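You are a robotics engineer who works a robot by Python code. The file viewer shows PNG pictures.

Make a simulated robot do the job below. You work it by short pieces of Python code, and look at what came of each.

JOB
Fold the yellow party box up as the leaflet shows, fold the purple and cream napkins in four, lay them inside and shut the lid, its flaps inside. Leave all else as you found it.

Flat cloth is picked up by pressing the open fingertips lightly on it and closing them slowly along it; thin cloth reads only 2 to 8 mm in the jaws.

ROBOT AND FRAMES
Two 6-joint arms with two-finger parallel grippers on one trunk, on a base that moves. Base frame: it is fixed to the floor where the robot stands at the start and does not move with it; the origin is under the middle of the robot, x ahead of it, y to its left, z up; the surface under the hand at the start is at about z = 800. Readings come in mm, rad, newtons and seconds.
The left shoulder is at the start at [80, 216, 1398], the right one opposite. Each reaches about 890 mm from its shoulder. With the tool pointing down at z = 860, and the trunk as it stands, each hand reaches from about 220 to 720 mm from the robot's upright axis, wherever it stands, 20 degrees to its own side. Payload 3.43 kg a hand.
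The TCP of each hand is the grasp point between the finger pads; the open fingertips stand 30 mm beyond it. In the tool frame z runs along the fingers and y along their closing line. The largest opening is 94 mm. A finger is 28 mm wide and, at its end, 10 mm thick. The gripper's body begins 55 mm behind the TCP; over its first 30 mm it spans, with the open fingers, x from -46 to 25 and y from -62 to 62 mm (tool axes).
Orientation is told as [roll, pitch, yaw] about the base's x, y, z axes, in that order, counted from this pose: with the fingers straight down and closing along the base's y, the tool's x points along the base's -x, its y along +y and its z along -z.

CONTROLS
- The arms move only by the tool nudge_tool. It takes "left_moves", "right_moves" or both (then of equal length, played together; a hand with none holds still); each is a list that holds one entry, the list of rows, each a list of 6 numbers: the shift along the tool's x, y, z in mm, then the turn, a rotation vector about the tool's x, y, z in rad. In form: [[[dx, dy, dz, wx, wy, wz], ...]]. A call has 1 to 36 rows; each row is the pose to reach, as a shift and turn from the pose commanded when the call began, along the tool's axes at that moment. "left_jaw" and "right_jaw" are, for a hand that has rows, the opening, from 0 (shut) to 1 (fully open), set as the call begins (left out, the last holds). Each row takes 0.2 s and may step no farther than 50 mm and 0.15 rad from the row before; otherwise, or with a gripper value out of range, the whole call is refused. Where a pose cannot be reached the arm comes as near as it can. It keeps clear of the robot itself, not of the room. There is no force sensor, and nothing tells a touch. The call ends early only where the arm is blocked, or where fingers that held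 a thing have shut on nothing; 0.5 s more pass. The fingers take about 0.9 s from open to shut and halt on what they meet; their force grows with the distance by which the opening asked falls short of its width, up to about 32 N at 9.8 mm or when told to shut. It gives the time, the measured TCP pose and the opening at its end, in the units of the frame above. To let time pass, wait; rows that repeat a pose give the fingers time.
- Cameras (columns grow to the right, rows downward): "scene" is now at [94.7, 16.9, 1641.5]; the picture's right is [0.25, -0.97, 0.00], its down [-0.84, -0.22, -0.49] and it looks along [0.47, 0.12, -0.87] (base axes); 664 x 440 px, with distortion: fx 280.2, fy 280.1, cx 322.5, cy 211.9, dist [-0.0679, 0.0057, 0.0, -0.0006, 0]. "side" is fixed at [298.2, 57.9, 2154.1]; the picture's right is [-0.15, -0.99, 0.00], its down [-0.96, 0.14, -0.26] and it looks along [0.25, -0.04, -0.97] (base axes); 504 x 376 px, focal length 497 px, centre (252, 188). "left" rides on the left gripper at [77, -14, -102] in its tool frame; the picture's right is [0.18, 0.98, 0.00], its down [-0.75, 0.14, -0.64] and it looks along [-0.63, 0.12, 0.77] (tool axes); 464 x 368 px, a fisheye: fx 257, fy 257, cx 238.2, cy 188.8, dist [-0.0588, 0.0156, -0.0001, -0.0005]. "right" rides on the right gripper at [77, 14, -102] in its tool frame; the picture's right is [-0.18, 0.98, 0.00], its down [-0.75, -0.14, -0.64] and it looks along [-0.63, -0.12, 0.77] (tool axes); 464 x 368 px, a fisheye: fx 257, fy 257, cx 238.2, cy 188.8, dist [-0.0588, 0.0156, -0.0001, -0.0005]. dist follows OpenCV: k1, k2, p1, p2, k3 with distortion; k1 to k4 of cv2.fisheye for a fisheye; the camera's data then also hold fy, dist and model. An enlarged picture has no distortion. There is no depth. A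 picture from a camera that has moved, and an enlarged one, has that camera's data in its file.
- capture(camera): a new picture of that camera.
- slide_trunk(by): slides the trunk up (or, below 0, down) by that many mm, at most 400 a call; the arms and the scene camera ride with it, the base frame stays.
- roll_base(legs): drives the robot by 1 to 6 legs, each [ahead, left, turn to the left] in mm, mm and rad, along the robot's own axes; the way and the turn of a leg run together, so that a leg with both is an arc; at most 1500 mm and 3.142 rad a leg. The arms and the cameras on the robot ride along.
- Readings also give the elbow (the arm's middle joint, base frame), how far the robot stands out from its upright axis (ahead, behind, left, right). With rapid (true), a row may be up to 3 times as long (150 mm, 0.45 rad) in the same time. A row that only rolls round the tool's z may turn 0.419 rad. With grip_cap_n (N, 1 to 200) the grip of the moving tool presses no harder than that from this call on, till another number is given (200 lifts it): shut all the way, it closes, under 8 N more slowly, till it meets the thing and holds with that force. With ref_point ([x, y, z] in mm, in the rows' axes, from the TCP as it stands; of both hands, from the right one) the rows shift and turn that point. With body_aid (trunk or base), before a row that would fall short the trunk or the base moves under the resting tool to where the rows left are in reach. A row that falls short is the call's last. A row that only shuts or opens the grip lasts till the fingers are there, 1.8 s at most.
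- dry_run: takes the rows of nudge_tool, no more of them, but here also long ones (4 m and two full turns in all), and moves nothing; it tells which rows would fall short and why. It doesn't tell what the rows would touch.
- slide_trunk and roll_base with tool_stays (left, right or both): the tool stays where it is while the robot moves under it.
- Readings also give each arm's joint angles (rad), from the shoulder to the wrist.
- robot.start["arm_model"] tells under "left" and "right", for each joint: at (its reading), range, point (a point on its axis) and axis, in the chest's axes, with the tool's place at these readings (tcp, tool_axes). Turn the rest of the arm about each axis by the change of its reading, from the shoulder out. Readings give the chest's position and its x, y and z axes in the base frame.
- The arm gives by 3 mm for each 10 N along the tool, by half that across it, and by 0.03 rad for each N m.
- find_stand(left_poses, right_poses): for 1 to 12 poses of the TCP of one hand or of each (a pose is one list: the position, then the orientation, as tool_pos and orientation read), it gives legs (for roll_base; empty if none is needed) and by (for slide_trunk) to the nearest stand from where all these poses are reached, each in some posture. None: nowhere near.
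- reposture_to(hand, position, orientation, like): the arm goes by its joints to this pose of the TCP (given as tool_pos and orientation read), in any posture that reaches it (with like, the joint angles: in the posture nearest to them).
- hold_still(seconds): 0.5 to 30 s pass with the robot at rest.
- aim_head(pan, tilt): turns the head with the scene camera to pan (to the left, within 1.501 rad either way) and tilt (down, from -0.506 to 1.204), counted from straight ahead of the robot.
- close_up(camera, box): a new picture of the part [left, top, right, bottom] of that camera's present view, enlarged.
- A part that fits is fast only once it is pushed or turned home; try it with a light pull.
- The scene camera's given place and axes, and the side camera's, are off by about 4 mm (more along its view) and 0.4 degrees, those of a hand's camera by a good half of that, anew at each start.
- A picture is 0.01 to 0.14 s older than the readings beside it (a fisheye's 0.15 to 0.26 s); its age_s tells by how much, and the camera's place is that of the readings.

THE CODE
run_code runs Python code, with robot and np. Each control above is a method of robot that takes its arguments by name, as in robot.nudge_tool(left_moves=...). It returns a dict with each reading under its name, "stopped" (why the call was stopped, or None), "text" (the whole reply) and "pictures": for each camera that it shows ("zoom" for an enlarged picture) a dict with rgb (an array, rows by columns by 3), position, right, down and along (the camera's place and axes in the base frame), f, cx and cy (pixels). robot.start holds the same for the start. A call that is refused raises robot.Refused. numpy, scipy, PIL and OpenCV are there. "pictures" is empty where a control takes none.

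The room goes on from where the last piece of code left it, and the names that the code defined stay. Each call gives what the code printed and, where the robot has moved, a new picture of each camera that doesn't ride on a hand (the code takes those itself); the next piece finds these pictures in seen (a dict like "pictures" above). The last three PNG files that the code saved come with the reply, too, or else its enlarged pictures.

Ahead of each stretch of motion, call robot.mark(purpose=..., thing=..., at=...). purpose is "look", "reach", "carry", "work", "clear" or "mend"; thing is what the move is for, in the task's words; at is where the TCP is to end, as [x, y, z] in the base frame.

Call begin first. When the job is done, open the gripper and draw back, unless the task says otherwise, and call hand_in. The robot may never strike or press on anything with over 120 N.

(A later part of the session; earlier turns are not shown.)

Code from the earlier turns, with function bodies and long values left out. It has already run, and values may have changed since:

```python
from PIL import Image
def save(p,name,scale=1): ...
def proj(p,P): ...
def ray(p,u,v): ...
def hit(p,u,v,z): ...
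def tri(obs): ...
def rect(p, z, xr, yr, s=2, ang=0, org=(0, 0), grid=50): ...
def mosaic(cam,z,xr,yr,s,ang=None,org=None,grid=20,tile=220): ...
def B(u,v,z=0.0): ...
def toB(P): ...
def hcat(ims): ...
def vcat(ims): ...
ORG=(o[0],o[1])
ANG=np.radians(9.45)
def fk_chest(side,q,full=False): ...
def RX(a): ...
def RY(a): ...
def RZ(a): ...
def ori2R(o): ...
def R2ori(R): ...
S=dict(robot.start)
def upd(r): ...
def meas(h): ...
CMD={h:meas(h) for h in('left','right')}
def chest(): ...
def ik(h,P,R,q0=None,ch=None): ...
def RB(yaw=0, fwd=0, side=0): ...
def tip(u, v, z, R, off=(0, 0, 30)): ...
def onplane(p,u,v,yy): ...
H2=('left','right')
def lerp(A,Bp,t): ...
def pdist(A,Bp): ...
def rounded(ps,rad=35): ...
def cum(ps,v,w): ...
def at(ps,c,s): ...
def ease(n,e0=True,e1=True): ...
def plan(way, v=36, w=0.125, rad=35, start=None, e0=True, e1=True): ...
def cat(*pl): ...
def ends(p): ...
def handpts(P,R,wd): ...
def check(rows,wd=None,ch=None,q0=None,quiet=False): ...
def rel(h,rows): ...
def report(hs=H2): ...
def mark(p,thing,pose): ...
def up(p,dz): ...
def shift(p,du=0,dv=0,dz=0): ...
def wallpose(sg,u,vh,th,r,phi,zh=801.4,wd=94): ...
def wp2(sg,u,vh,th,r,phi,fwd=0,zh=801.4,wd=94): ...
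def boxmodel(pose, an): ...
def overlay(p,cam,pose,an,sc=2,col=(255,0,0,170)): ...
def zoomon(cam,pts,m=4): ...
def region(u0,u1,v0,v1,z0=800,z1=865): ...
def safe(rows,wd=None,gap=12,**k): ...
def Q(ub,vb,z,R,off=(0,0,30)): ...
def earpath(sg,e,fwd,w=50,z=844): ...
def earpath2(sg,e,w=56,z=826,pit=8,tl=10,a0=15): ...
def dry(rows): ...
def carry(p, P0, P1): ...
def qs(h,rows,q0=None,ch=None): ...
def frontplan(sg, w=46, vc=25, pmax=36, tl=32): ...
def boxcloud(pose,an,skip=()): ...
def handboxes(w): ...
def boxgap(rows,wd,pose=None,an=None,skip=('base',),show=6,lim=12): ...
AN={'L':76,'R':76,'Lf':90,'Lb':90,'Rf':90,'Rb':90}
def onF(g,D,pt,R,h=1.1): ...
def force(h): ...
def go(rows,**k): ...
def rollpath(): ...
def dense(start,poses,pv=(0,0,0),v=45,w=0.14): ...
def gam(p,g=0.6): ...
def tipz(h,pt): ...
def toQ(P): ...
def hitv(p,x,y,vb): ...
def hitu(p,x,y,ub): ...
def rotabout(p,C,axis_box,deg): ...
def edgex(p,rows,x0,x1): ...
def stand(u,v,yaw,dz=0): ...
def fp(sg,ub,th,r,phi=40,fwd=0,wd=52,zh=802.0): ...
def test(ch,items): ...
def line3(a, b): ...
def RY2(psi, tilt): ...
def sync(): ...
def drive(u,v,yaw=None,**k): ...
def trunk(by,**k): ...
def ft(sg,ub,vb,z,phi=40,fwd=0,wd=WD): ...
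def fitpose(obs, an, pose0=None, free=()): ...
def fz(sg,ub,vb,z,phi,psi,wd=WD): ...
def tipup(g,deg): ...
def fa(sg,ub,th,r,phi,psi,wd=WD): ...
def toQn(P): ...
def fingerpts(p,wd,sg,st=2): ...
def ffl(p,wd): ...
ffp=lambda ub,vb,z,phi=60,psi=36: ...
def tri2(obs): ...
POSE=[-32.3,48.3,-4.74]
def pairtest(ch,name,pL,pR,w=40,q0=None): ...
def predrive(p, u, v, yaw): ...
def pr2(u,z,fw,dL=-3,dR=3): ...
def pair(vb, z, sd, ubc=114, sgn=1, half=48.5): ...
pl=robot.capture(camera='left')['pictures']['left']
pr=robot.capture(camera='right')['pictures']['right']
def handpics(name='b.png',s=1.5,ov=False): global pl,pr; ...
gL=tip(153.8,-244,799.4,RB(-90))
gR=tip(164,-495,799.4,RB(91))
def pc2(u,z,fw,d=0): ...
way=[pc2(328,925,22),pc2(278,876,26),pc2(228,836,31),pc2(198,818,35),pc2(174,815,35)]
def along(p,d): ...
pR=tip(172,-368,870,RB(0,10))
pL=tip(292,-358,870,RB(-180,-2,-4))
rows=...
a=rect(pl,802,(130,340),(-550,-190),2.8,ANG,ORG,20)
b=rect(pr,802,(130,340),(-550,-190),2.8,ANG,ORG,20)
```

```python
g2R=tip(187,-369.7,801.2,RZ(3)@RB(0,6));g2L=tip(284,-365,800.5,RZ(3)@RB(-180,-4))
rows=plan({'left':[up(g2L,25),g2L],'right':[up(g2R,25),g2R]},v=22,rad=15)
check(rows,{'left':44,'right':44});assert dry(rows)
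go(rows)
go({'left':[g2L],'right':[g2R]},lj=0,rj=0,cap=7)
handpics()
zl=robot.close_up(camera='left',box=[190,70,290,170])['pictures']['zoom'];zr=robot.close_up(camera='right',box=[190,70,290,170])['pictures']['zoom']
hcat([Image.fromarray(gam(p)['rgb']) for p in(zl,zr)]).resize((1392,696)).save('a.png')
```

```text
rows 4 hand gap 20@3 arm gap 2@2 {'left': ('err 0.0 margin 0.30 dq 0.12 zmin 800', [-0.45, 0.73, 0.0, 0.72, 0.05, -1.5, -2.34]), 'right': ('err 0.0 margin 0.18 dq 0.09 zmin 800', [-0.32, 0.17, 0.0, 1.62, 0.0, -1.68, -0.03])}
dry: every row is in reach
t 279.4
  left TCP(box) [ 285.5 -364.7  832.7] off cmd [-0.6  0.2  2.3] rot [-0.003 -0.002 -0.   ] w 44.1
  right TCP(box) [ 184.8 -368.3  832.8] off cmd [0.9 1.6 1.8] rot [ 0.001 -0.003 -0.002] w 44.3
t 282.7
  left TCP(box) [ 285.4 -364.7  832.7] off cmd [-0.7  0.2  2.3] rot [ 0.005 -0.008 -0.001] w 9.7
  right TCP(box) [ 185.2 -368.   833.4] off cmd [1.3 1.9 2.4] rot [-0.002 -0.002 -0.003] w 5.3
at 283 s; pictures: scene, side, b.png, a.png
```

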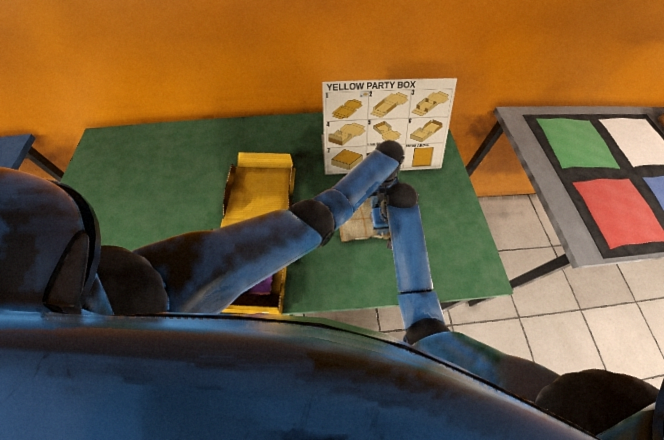

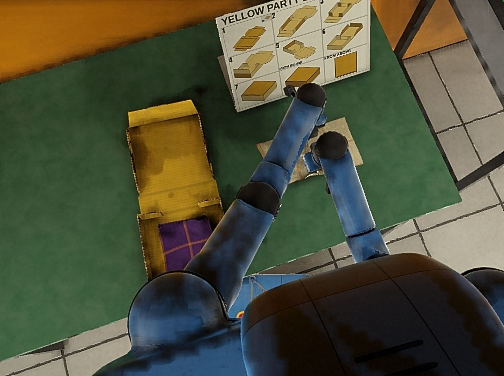

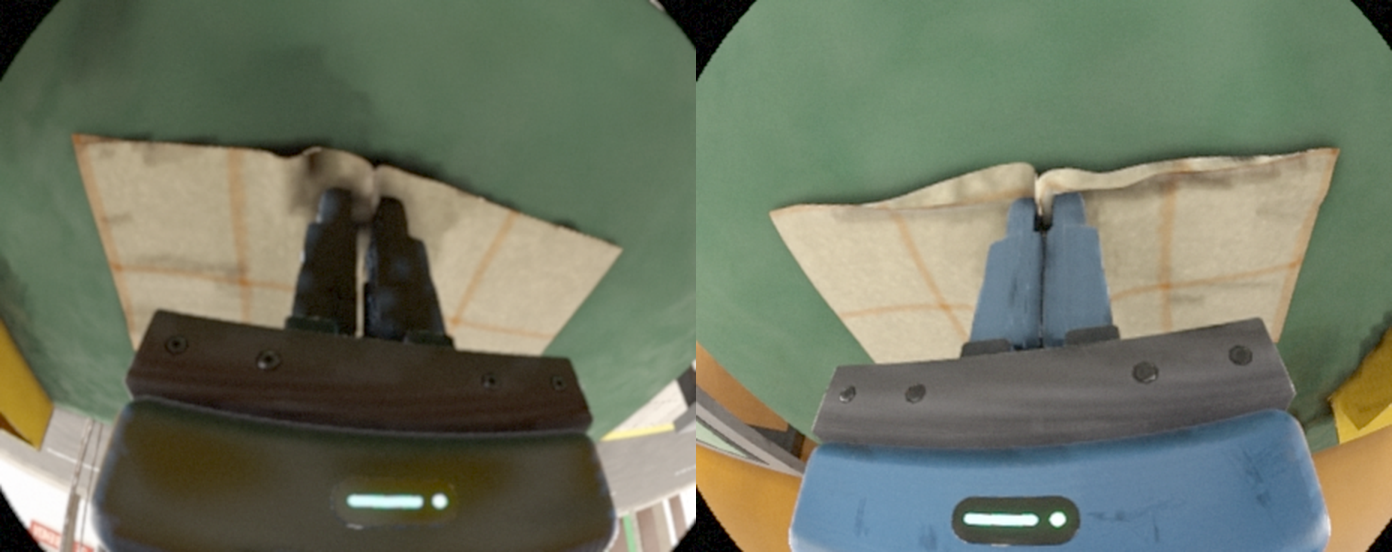

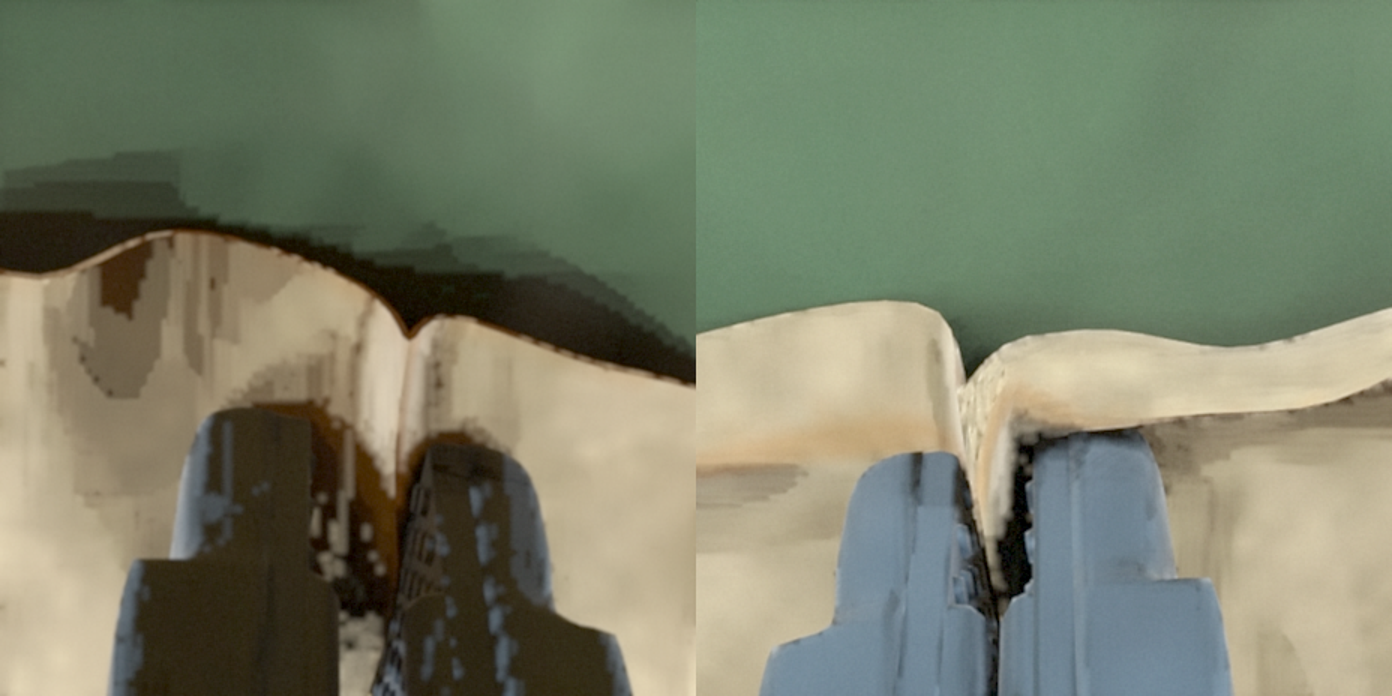

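```python
go({'left':[g2L],'right':[g2R]},lj=0,rj=0,cap=18)
zl=robot.close_up(camera='left',box=[190,70,290,170])['pictures']['zoom'];zr=robot.close_up(camera='right',box=[190,70,290,170])['pictures']['zoom']
hcat([Image.fromarray(gam(p)['rgb']) for p in(zl,zr)]).resize((1392,696)).save('c.png')
def pairc(vb,z,sd,ubc=110,half=48.6):
    return Q(ubc+half,vb,z,RB(-180,-4,sd)),Q(ubc-half,vb,z,RB(0,6,sd))   # left (far), right (near)
q0={h:S[h+'_joint angles'] for h in H2}
for u,v,yaw in[(-275,200,-17.24),(-275,170,-17.24),(-275,185,-22)]:
    ch=stand(u,v,yaw,40);print('--',u,v,yaw)
    for nm,p in[('wall',pairc(-52,940,0)),('end',pairc(61,830,-18))]:pairtest(ch,nm,*p,w=3,q0=q0)
```

```text
t 283.8
  left TCP(box) [ 285.4 -365.1  832.6] off cmd [-0.6 -0.2  2.2] rot [-0.002 -0.002 -0.001] w 3.0
  right TCP(box) [ 184.9 -368.4  833.8] off cmd [1.1 1.4 2.8] rot [ 0.002 -0.008 -0.002] w 3.2
-- -275 200 -17.24
wall: rows 1 hand gap 20@0 arm gap 9@0 {'left': ('err 0.0 margin 0.09 dq 0.76 zmin 939', [-0.67, 0.38, 0.0, 1.49, 0.06, -1.91, -2.23]), 'right': ('err 0.0 margin 0.11 dq 0.59 zmin 939', [-0.39, -0.21, 0.0, 2.21, -0.02, -1.89, 0.16])}
end: rows 1 hand gap 20@0 arm gap -26@0 {'left': ('err 0.0 margin 0.41 dq 0.88 zmin 826', [-0.34, 0.01, 0.0, 1.6, 0.3, -1.51, -2.6]), 'right': ('err 0.0 margin 0.27 dq 0.70 zmin 825', [-0.94, -0.02, 0.0, 1.64, -0.31, -1.74, 0.67])}
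-- -275 170 -17.24
wall: rows 1 hand gap 20@0 arm gap 6@0 {'left': ('err 0.0 margin 0.06 dq 0.86 zmin 939', [-0.63, 0.32, 0.0, 1.59, 0.06, -1.95, -2.27]), 'right': ('err 0.0 margin 0.11 dq 0.58 zmin 939', [-0.5, -0.2, 0.0, 2.2, -0.03, -1.9, 0.27])}
end: rows 1 hand gap 20@0 arm gap -34@0 {'left': ('err 0.0 margin 0.34 dq 0.93 zmin 826', [-0.27, -0.04, 0.0, 1.66, 0.31, -1.53, -2.66]), 'right': ('err 0.0 margin 0.25 dq 0.77 zmin 825', [-1.01, 0.03, 0.0, 1.58, -0.3, -1.75, 0.74])}
-- -275 185 -22
wall: rows 1 hand gap 20@0 arm gap 9@0 {'left': ('err 0.0 margin 0.05 dq 0.89 zmin 939', [-0.58, 0.3, 0.0, 1.61, 0.06, -1.96, -2.24]), 'right': ('err 0.0 margin 0.11 dq 0.54 zmin 939', [-0.52, -0.15, 0.0, 2.16, -0.02, -1.9, 0.21])}
end: rows 1 hand gap 20@0 arm gap -31@0 {'left': ('err 0.0 margin 0.37 dq 0.96 zmin 826', [-0.22, -0.07, 0.0, 1.69, 0.31, -1.53, -2.63]), 'right': ('err 0.0 margin 0.27 dq 0.70 zmin 825', [-1.03, 0.04, 0.0, 1.56, -0.31, -1.73, 0.68])}
at 284 s; pictures: scene, side, c.png
```

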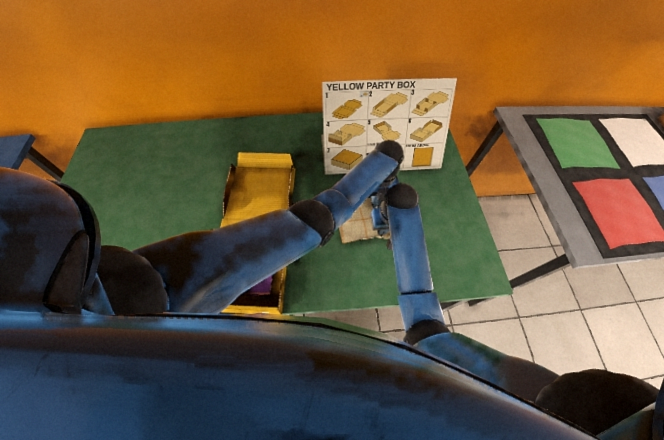

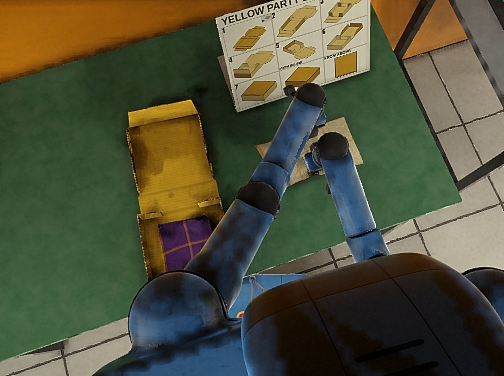

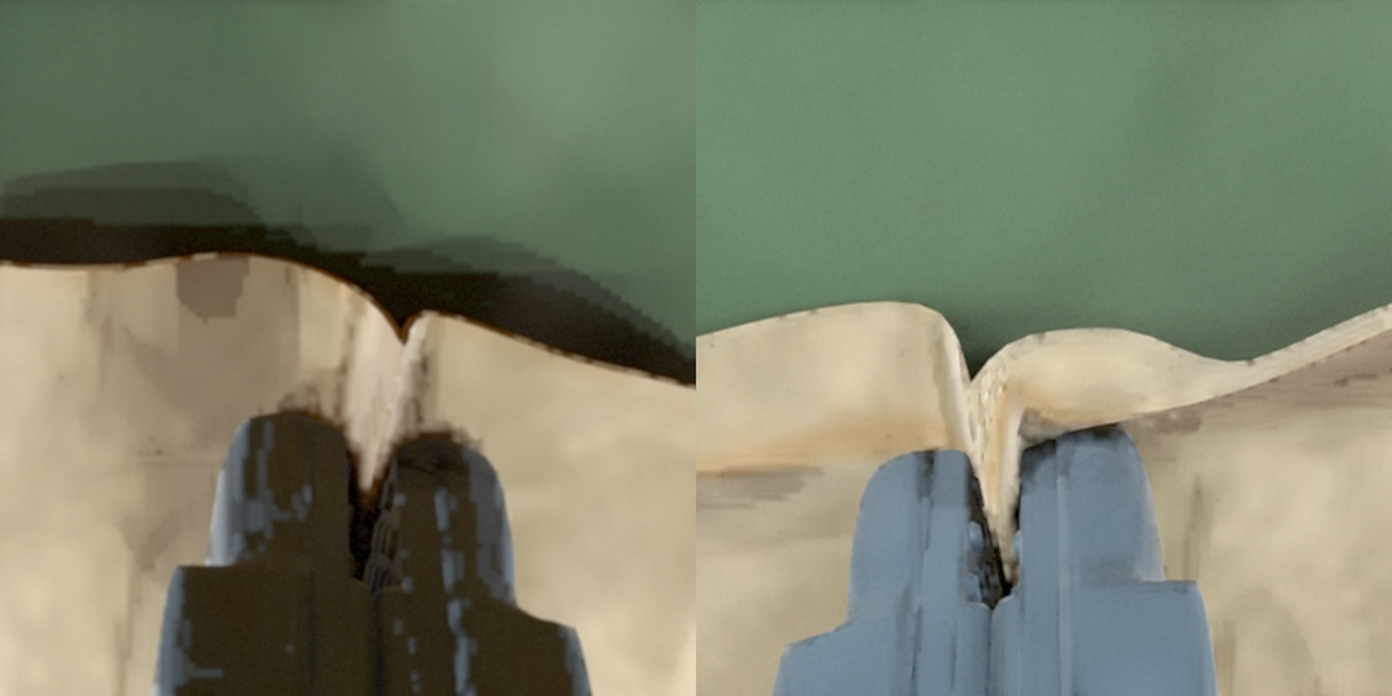

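```python
SD=(-277,250,-17.24);ch=stand(*SD,40)
for nm,p in[('wall',pairc(-52,940,0)),('mid',pairc(18,875,-7)),('end',pairc(60,830,-16))]:pairtest(ch,nm,*p,w=3,q0=q0)
mark('work','cream napkin, second fold',up(g2L,138))
trunk(85)
e=pairc(-52,940,0);eL,eR=predrive(e[0],*SD),predrive(e[1],*SD);print(toB(eL[0]),toB(eR[0]))
rows=plan({'left':[up(CMD['left'],52),eL],'right':[up(CMD['right'],52),eR]},v=28,rad=40)
check(rows,{'left':3,'right':3});assert dry(rows)
go(rows);handpics()
zl=robot.close_up(camera='left',box=[170,30,320,180])['pictures']['zoom'];zr=robot.close_up(camera='right',box=[170,30,320,180])['pictures']['zoom']
hcat([Image.fromarray(gam(p)['rgb']) for p in(zl,zr)]).resize((1392,696)).save('a.png')
```

```text
wall: rows 1 hand gap 20@0 arm gap 12@0 {'left': ('err 0.0 margin 0.17 dq 0.55 zmin 939', [-0.72, 0.51, 0.0, 1.28, 0.06, -1.84, -2.19]), 'right': ('err 0.0 margin 0.11 dq 0.58 zmin 939', [-0.2, -0.21, 0.0, 2.2, 0.0, -1.89, -0.02])}
mid: rows 1 hand gap 20@0 arm gap 1@0 {'left': ('err 0.0 margin 0.33 dq 0.72 zmin 873', [-0.59, 0.27, 0.0, 1.45, 0.14, -1.67, -2.32]), 'right': ('err 0.0 margin 0.28 dq 0.37 zmin 872', [-0.56, -0.2, 0.0, 1.99, -0.15, -1.72, 0.3])}
end: rows 1 hand gap 20@0 arm gap -12@0 {'left': ('err 0.0 margin 0.52 dq 0.75 zmin 826', [-0.46, 0.12, 0.0, 1.48, 0.26, -1.48, -2.48]), 'right': ('err 0.0 margin 0.32 dq 0.56 zmin 825', [-0.79, -0.11, 0.0, 1.74, -0.29, -1.69, 0.53])}
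trunk None [202.2, -44.4, 1437.2]
[ 135.6200426  -416.90201194  969.92692151] [  33.55927548 -408.22979875  969.83565686]
rows 9 hand gap 19@2 arm gap -0@1 {'left': ('err 0.0 margin 0.17 dq 0.13 zmin 897', [-0.72, 0.51, 0.0, 1.28, 0.06, -1.84, -2.19]), 'right': ('err 0.0 margin 0.11 dq 0.11 zmin 897', [-0.2, -0.2, 0.0, 2.2, 0.0, -1.9, -0.02])}
dry: every row is in reach
t 287.7
  left TCP(box) [ 135.1 -416.8  970.2] off cmd [-0.5  0.1  0.3] rot [ 0.005 -0.001  0.005] w 3.4
  right TCP(box) [  34.  -408.4  970.5] off cmd [ 0.5 -0.2  0.7] rot [-0.     0.002  0.002] w 2.9
at 288 s; pictures: scene, side, b.png, a.png
```

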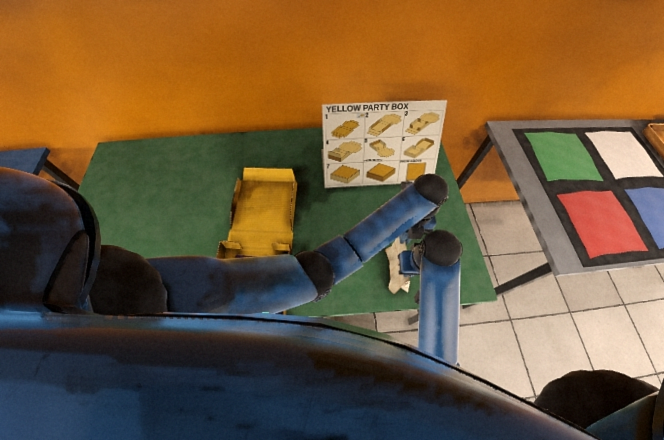

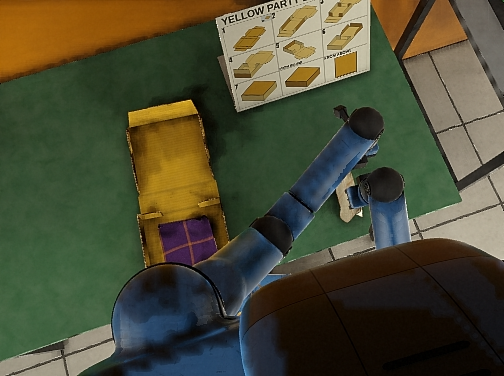

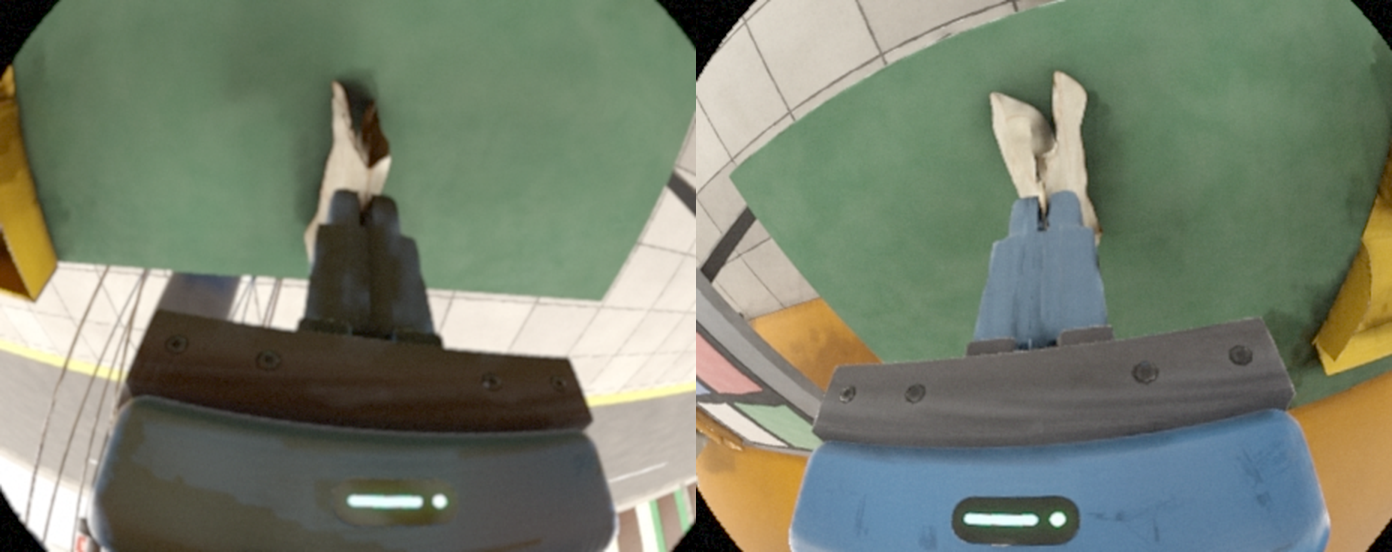

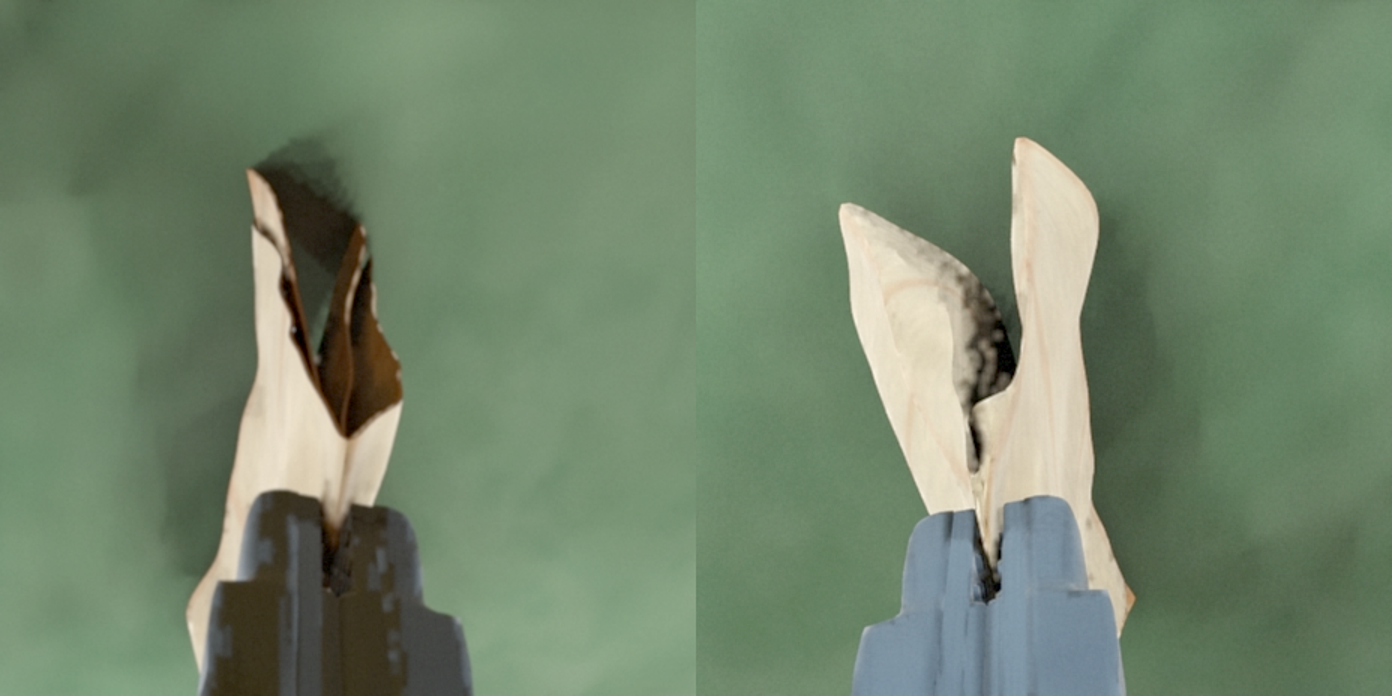

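```python
mark('carry','cream napkin, into the box',pairc(60,830,-16)[0])
drive(*SD);print([toQ(meas(h)[0]+meas(h)[1]@[0,0,30]).round(1) for h in H2],S['left_width'],S['right_width'])
handpics(ov=True)
zs2=zoomon('side',region(-60,560,-200,260,800,865));overlay(zs2,'side',POSE,AN,2).save('a.png')
```

```text
stopped None t 291.2 axis [-280.9  244.5    0. ] heading -17.41
[array([157.5, -53. , 940.5]), array([ 60.9, -53.5, 941.4])] 3.4 2.9
at 292 s; pictures: scene, side, b.png, a.png
```

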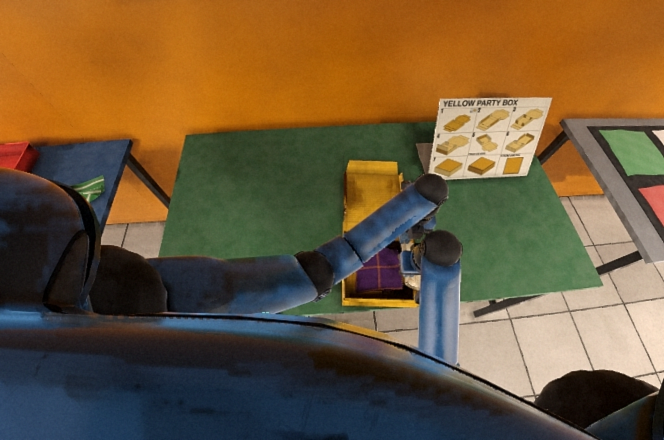

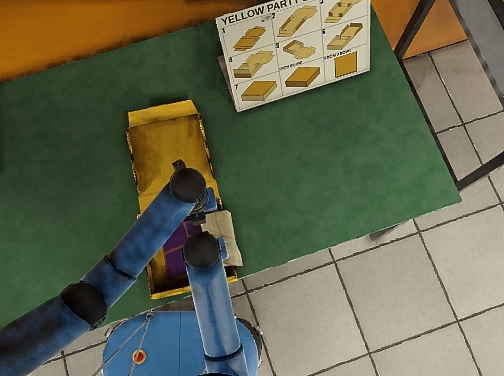

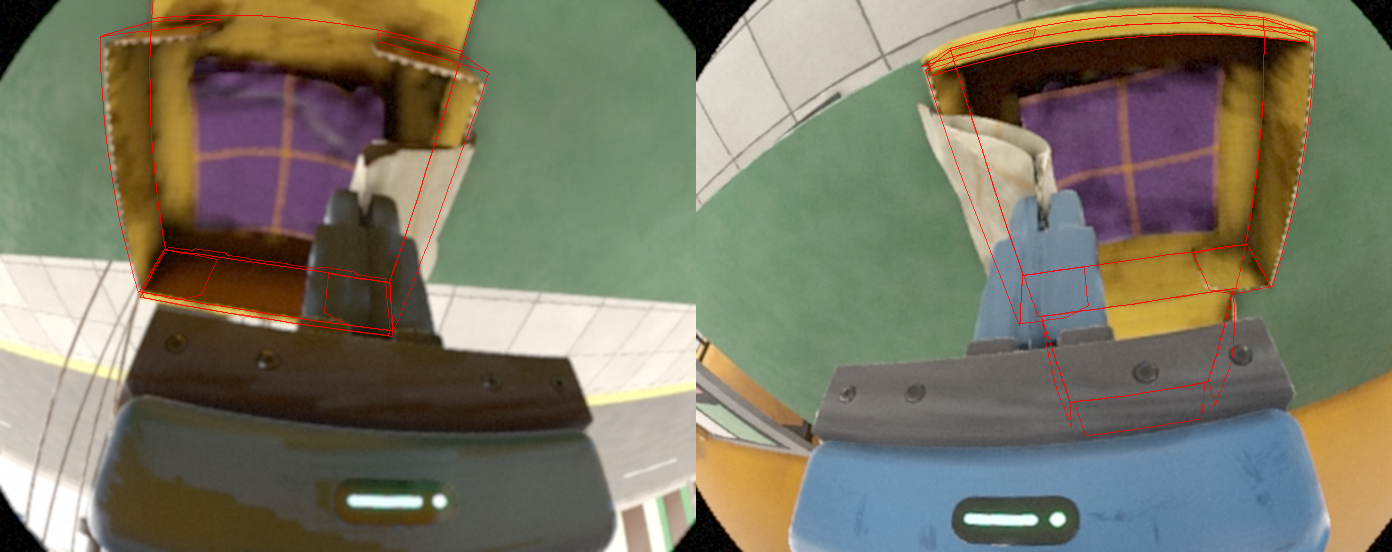

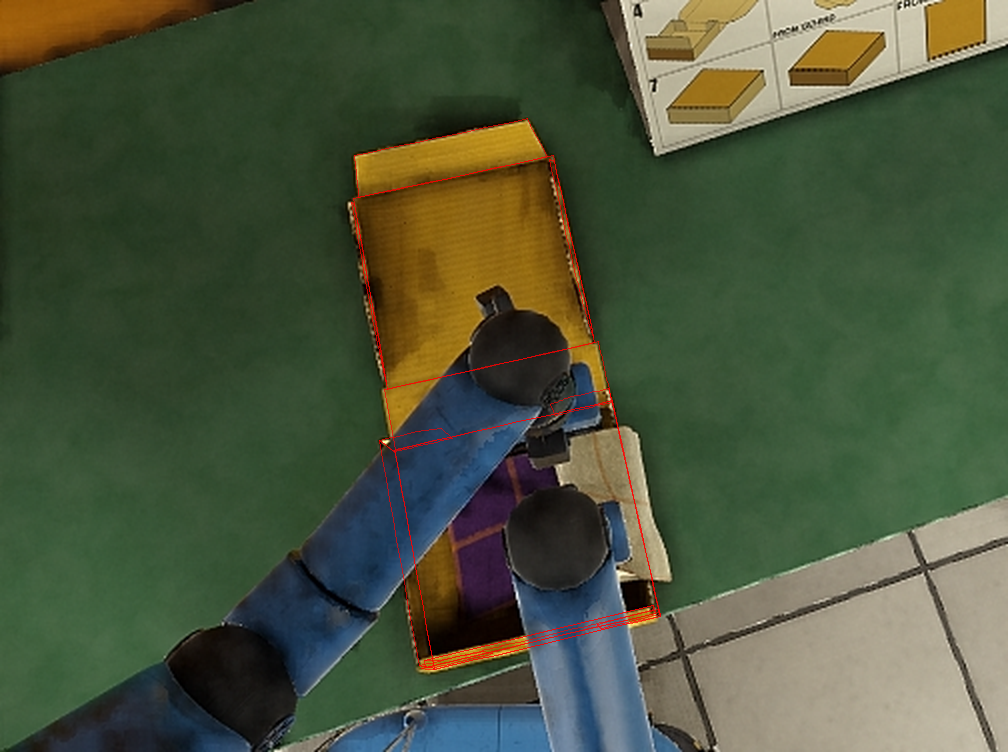

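```python
def pairc(vb,z,sd,ubc=111,half=48.4,e=0):
    return Q(ubc+half,vb,z,RB(-180,-4-e,sd)),Q(ubc-half,vb,z,RB(0,6+e,sd))
way=[pairc(-20,902,-2,e=.5),pairc(16,876,-7,e=1),pairc(44,850,-12,e=2),pairc(61,830,-17,e=2.5)]
rows=plan({'left':[w[0] for w in way],'right':[w[1] for w in way]},v=19,w=.1,rad=20)
check(rows,{'left':3,'right':3});boxgap(rows,{'left':22,'right':22});assert dry(rows)
go(rows);handpics()
zs2=zoomon('side',region(-50,210,-90,170,800,865));save(gam(zs2),'a.png',2)
zc=zoomon('scene',region(-50,210,-90,170,800,865));save(gam(zc),'c.png',1.5)
```

```text
rows 11 hand gap 20@0 arm gap -4@10 {'left': ('err 0.0 margin 0.18 dq 0.05 zmin 825', [-0.42, 0.14, 0.0, 1.45, 0.3, -1.51, -2.52]), 'right': ('err 0.0 margin 0.13 dq 0.08 zmin 825', [-0.82, -0.11, 0.0, 1.74, -0.33, -1.66, 0.55])}
 boxgap left []
 boxgap right []
dry: every row is in reach
t 294.1
  left TCP(box) [135.2 103.8 858. ] off cmd [-0.5 -0.5 -0.5] rot [-0.001 -0.004 -0.   ] w 3.4
  right TCP(box) [ 31.8 112.3 857.9] off cmd [ 0.4 -0.6 -0.5] rot [-0.     0.002  0.001] w 2.9
at 294 s; pictures: scene, side, b.png, a.png, c.png
```

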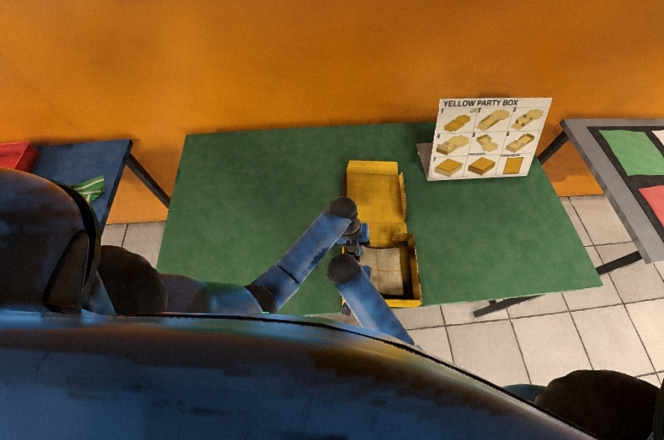

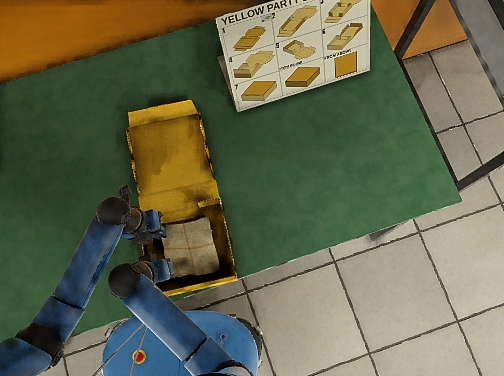

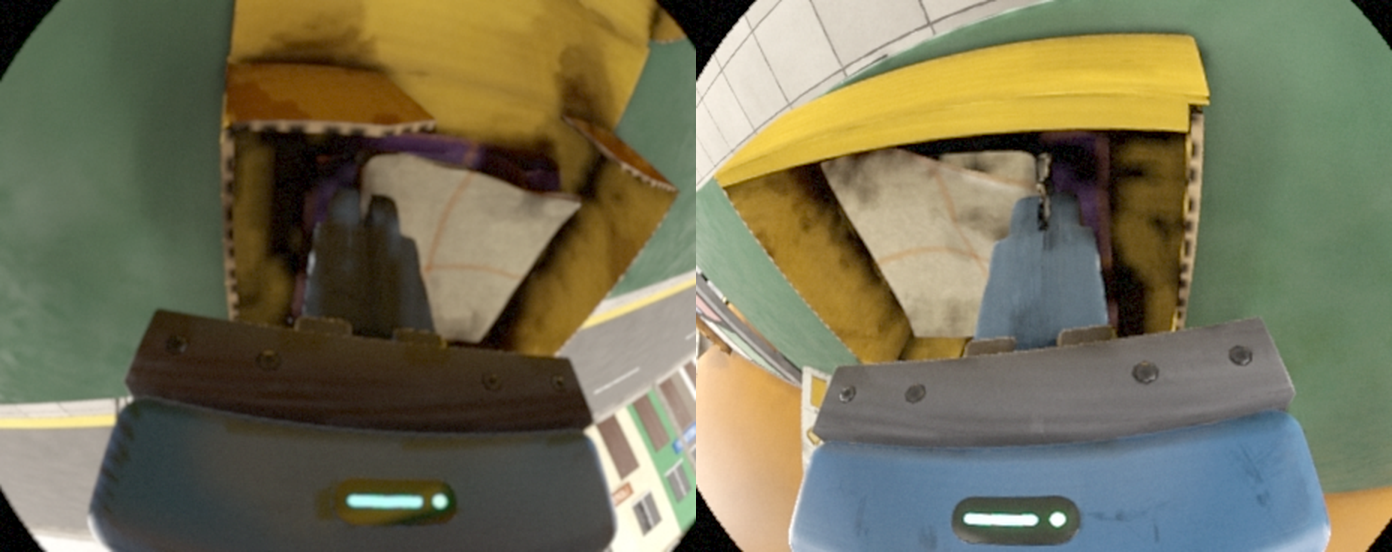

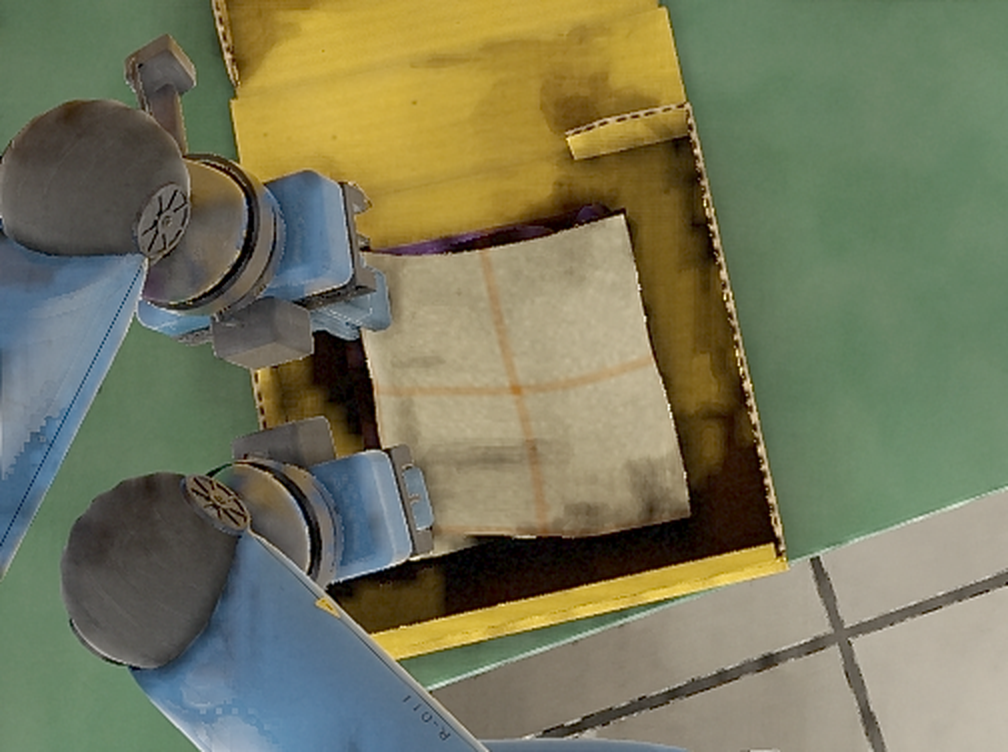

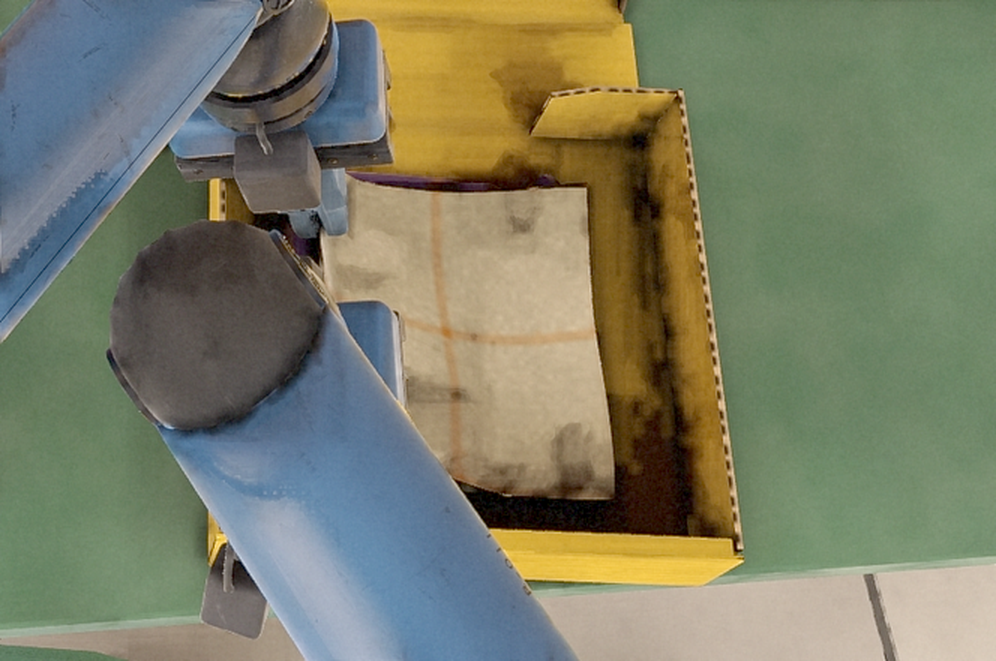

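```python
zl=robot.close_up(camera='left',box=[230,70,410,250])['pictures']['zoom'];zr=robot.close_up(camera='right',box=[70,70,250,250])['pictures']['zoom']
hcat([Image.fromarray(gam(p)['rgb']) for p in(zl,zr)]).resize((1392,696)).save('c.png')
mark('clear','cream napkin',pairc(66,915,-4)[0])
go({'left':[CMD['left']],'right':[CMD['right']]},lj=22,rj=22,cap=200,quiet=True)
way=[pairc(69,865,-14,e=2.5),pairc(69,915,-4,e=2.5)]
rows=plan({'left':[w[0] for w in way],'right':[w[1] for w in way]},v=30,rad=20)
check(rows,{'left':22,'right':22});boxgap(rows,{'left':22,'right':22});go(rows)
handpics()
zl=robot.close_up(camera='left',box=[190,40,410,260])['pictures']['zoom'];zr=robot.close_up(camera='right',box=[70,40,290,260])['pictures']['zoom']
hcat([Image.fromarray(gam(p)['rgb']) for p in(zl,zr)]).resize((1392,696)).save('a.png')
```

```text
rows 3 hand gap 28@0 arm gap -4@0 {'left': ('err 0.0 margin 0.11 dq 0.14 zmin 851', [-0.5, 0.23, 0.0, 1.64, 0.13, -1.9, -2.38]), 'right': ('err 0.0 margin 0.19 dq 0.12 zmin 851', [-0.7, -0.15, 0.0, 2.07, -0.13, -1.82, 0.43])}
 boxgap left []
 boxgap right []
t 296.1
  left TCP(box) [135.6 105.4 945.2] off cmd [-0.2 -0.3  0.5] rot [-0.003 -0.001  0.003] w 22.4
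  right TCP(box) [ 31.4 113.7 944.4] off cmd [-0.1 -0.6 -0.2] rot [ 0.001 -0.002  0.001] w 21.9
at 296 s; pictures: scene, side, c.png, b.png, a.png
```

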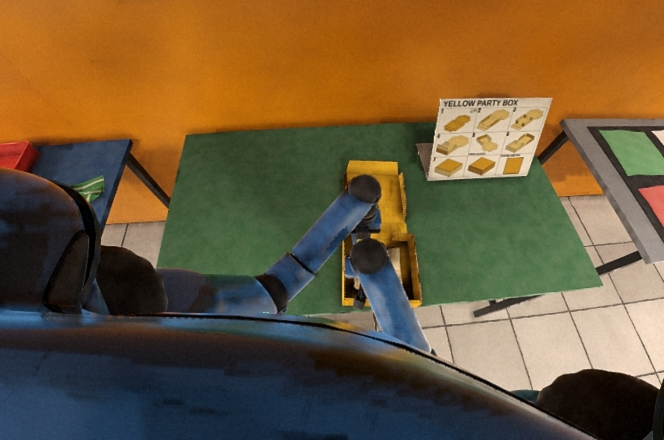

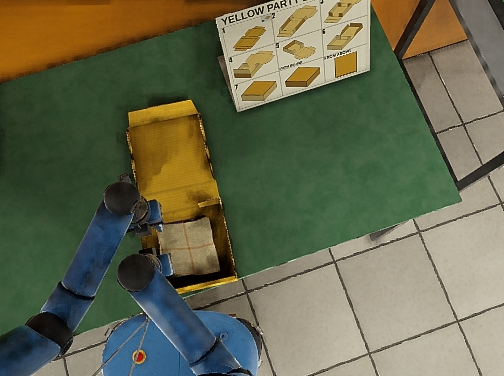

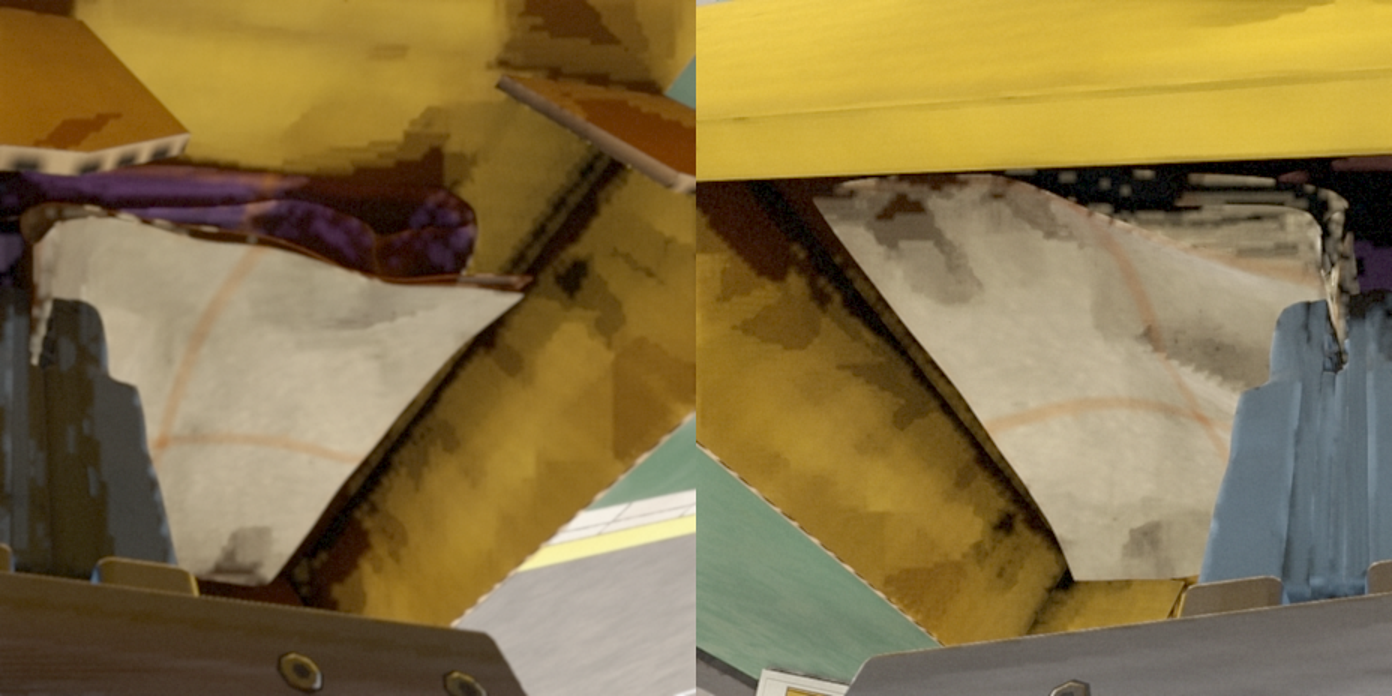

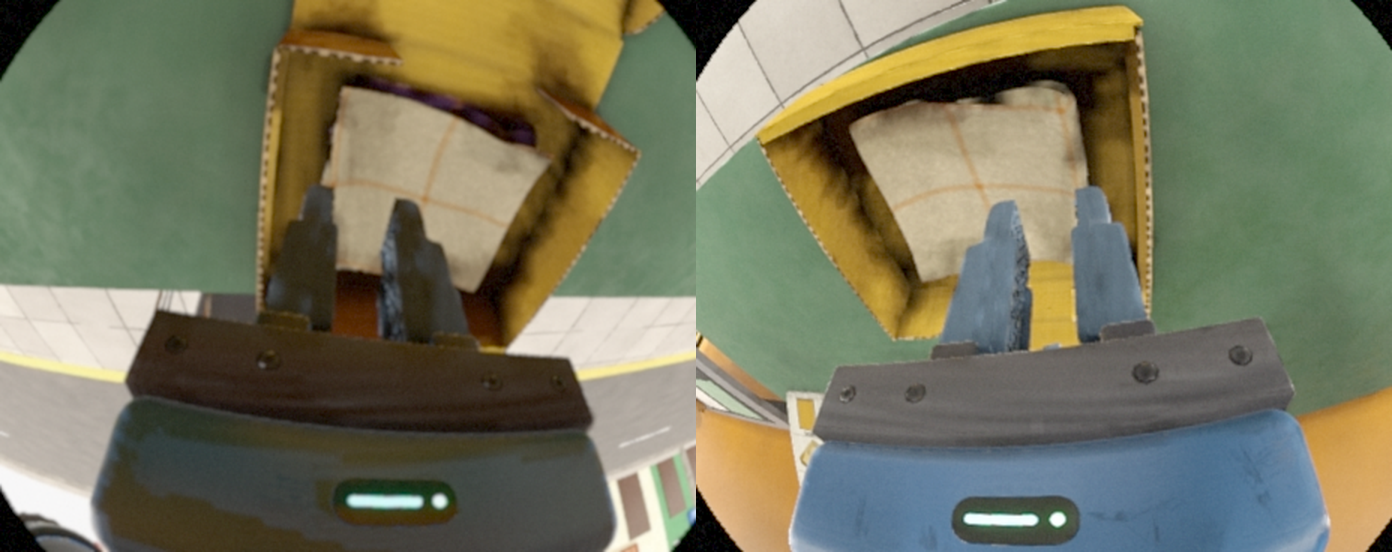

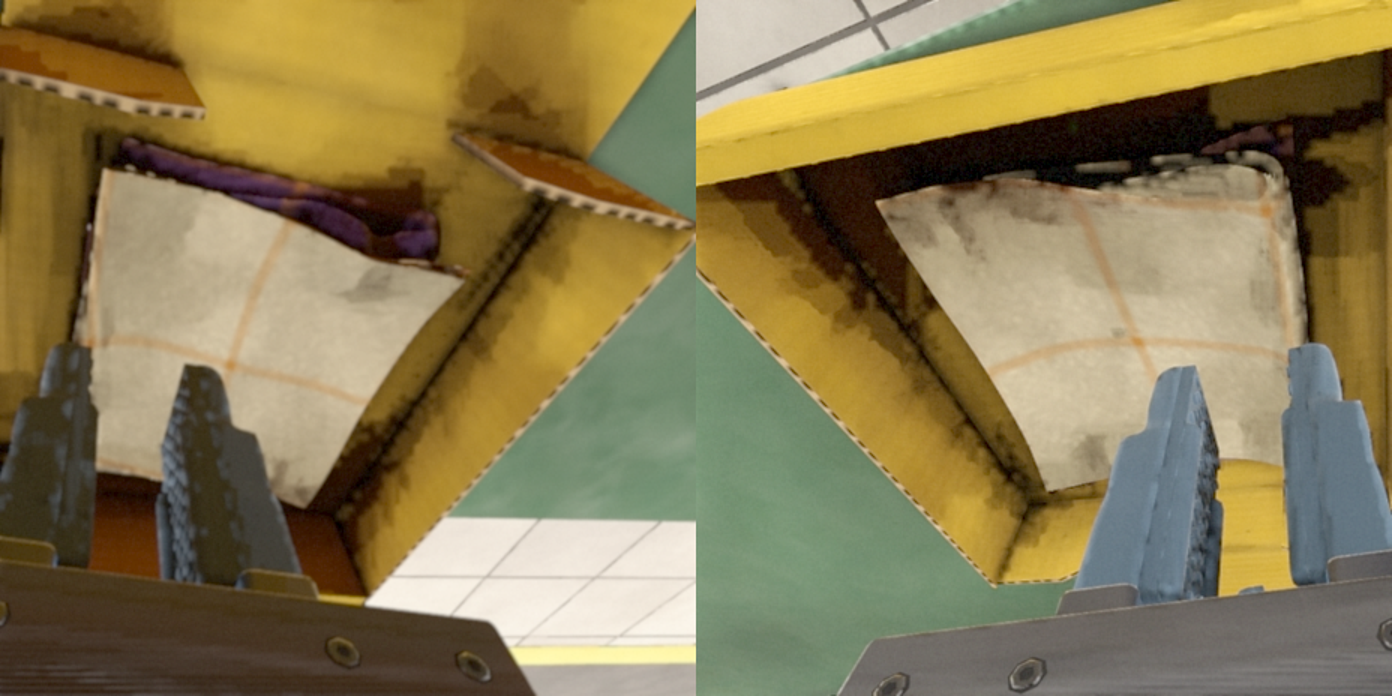

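```python
f=lambda a,b:tri2([(zl,'left',a[0]/1.5,a[1]/1.5),(zr,'right',(b[0]-696)/1.5,b[1]/1.5)])
print('rear right',f((465,280),(1044,490)),'front right',f((308,508),(877,202)),'centre',f((231,365),(1137,343)))
zs2=zoomon('side',region(-60,560,-130,200,800,865));overlay(zs2,'side',POSE,AN,2.2).save('a.png')
z3=zoomon('side',region(230,540,-130,150,800,865));save(gam(z3),'b.png',2.4)
z4=zoomon('scene',region(230,540,-130,150,800,865));save(gam(z4),'c.png',1.7)
```

```text
rear right (array([172.5, -66.8, 834.6]), [1.4, 1.4]) front right (array([ 28.5, -67.1, 823.5]), [0.5, 0.5]) centre (array([107.5,   2.5, 811.4]), [0.5, 0.5])
at 296 s; pictures: a.png, b.png, c.png
```

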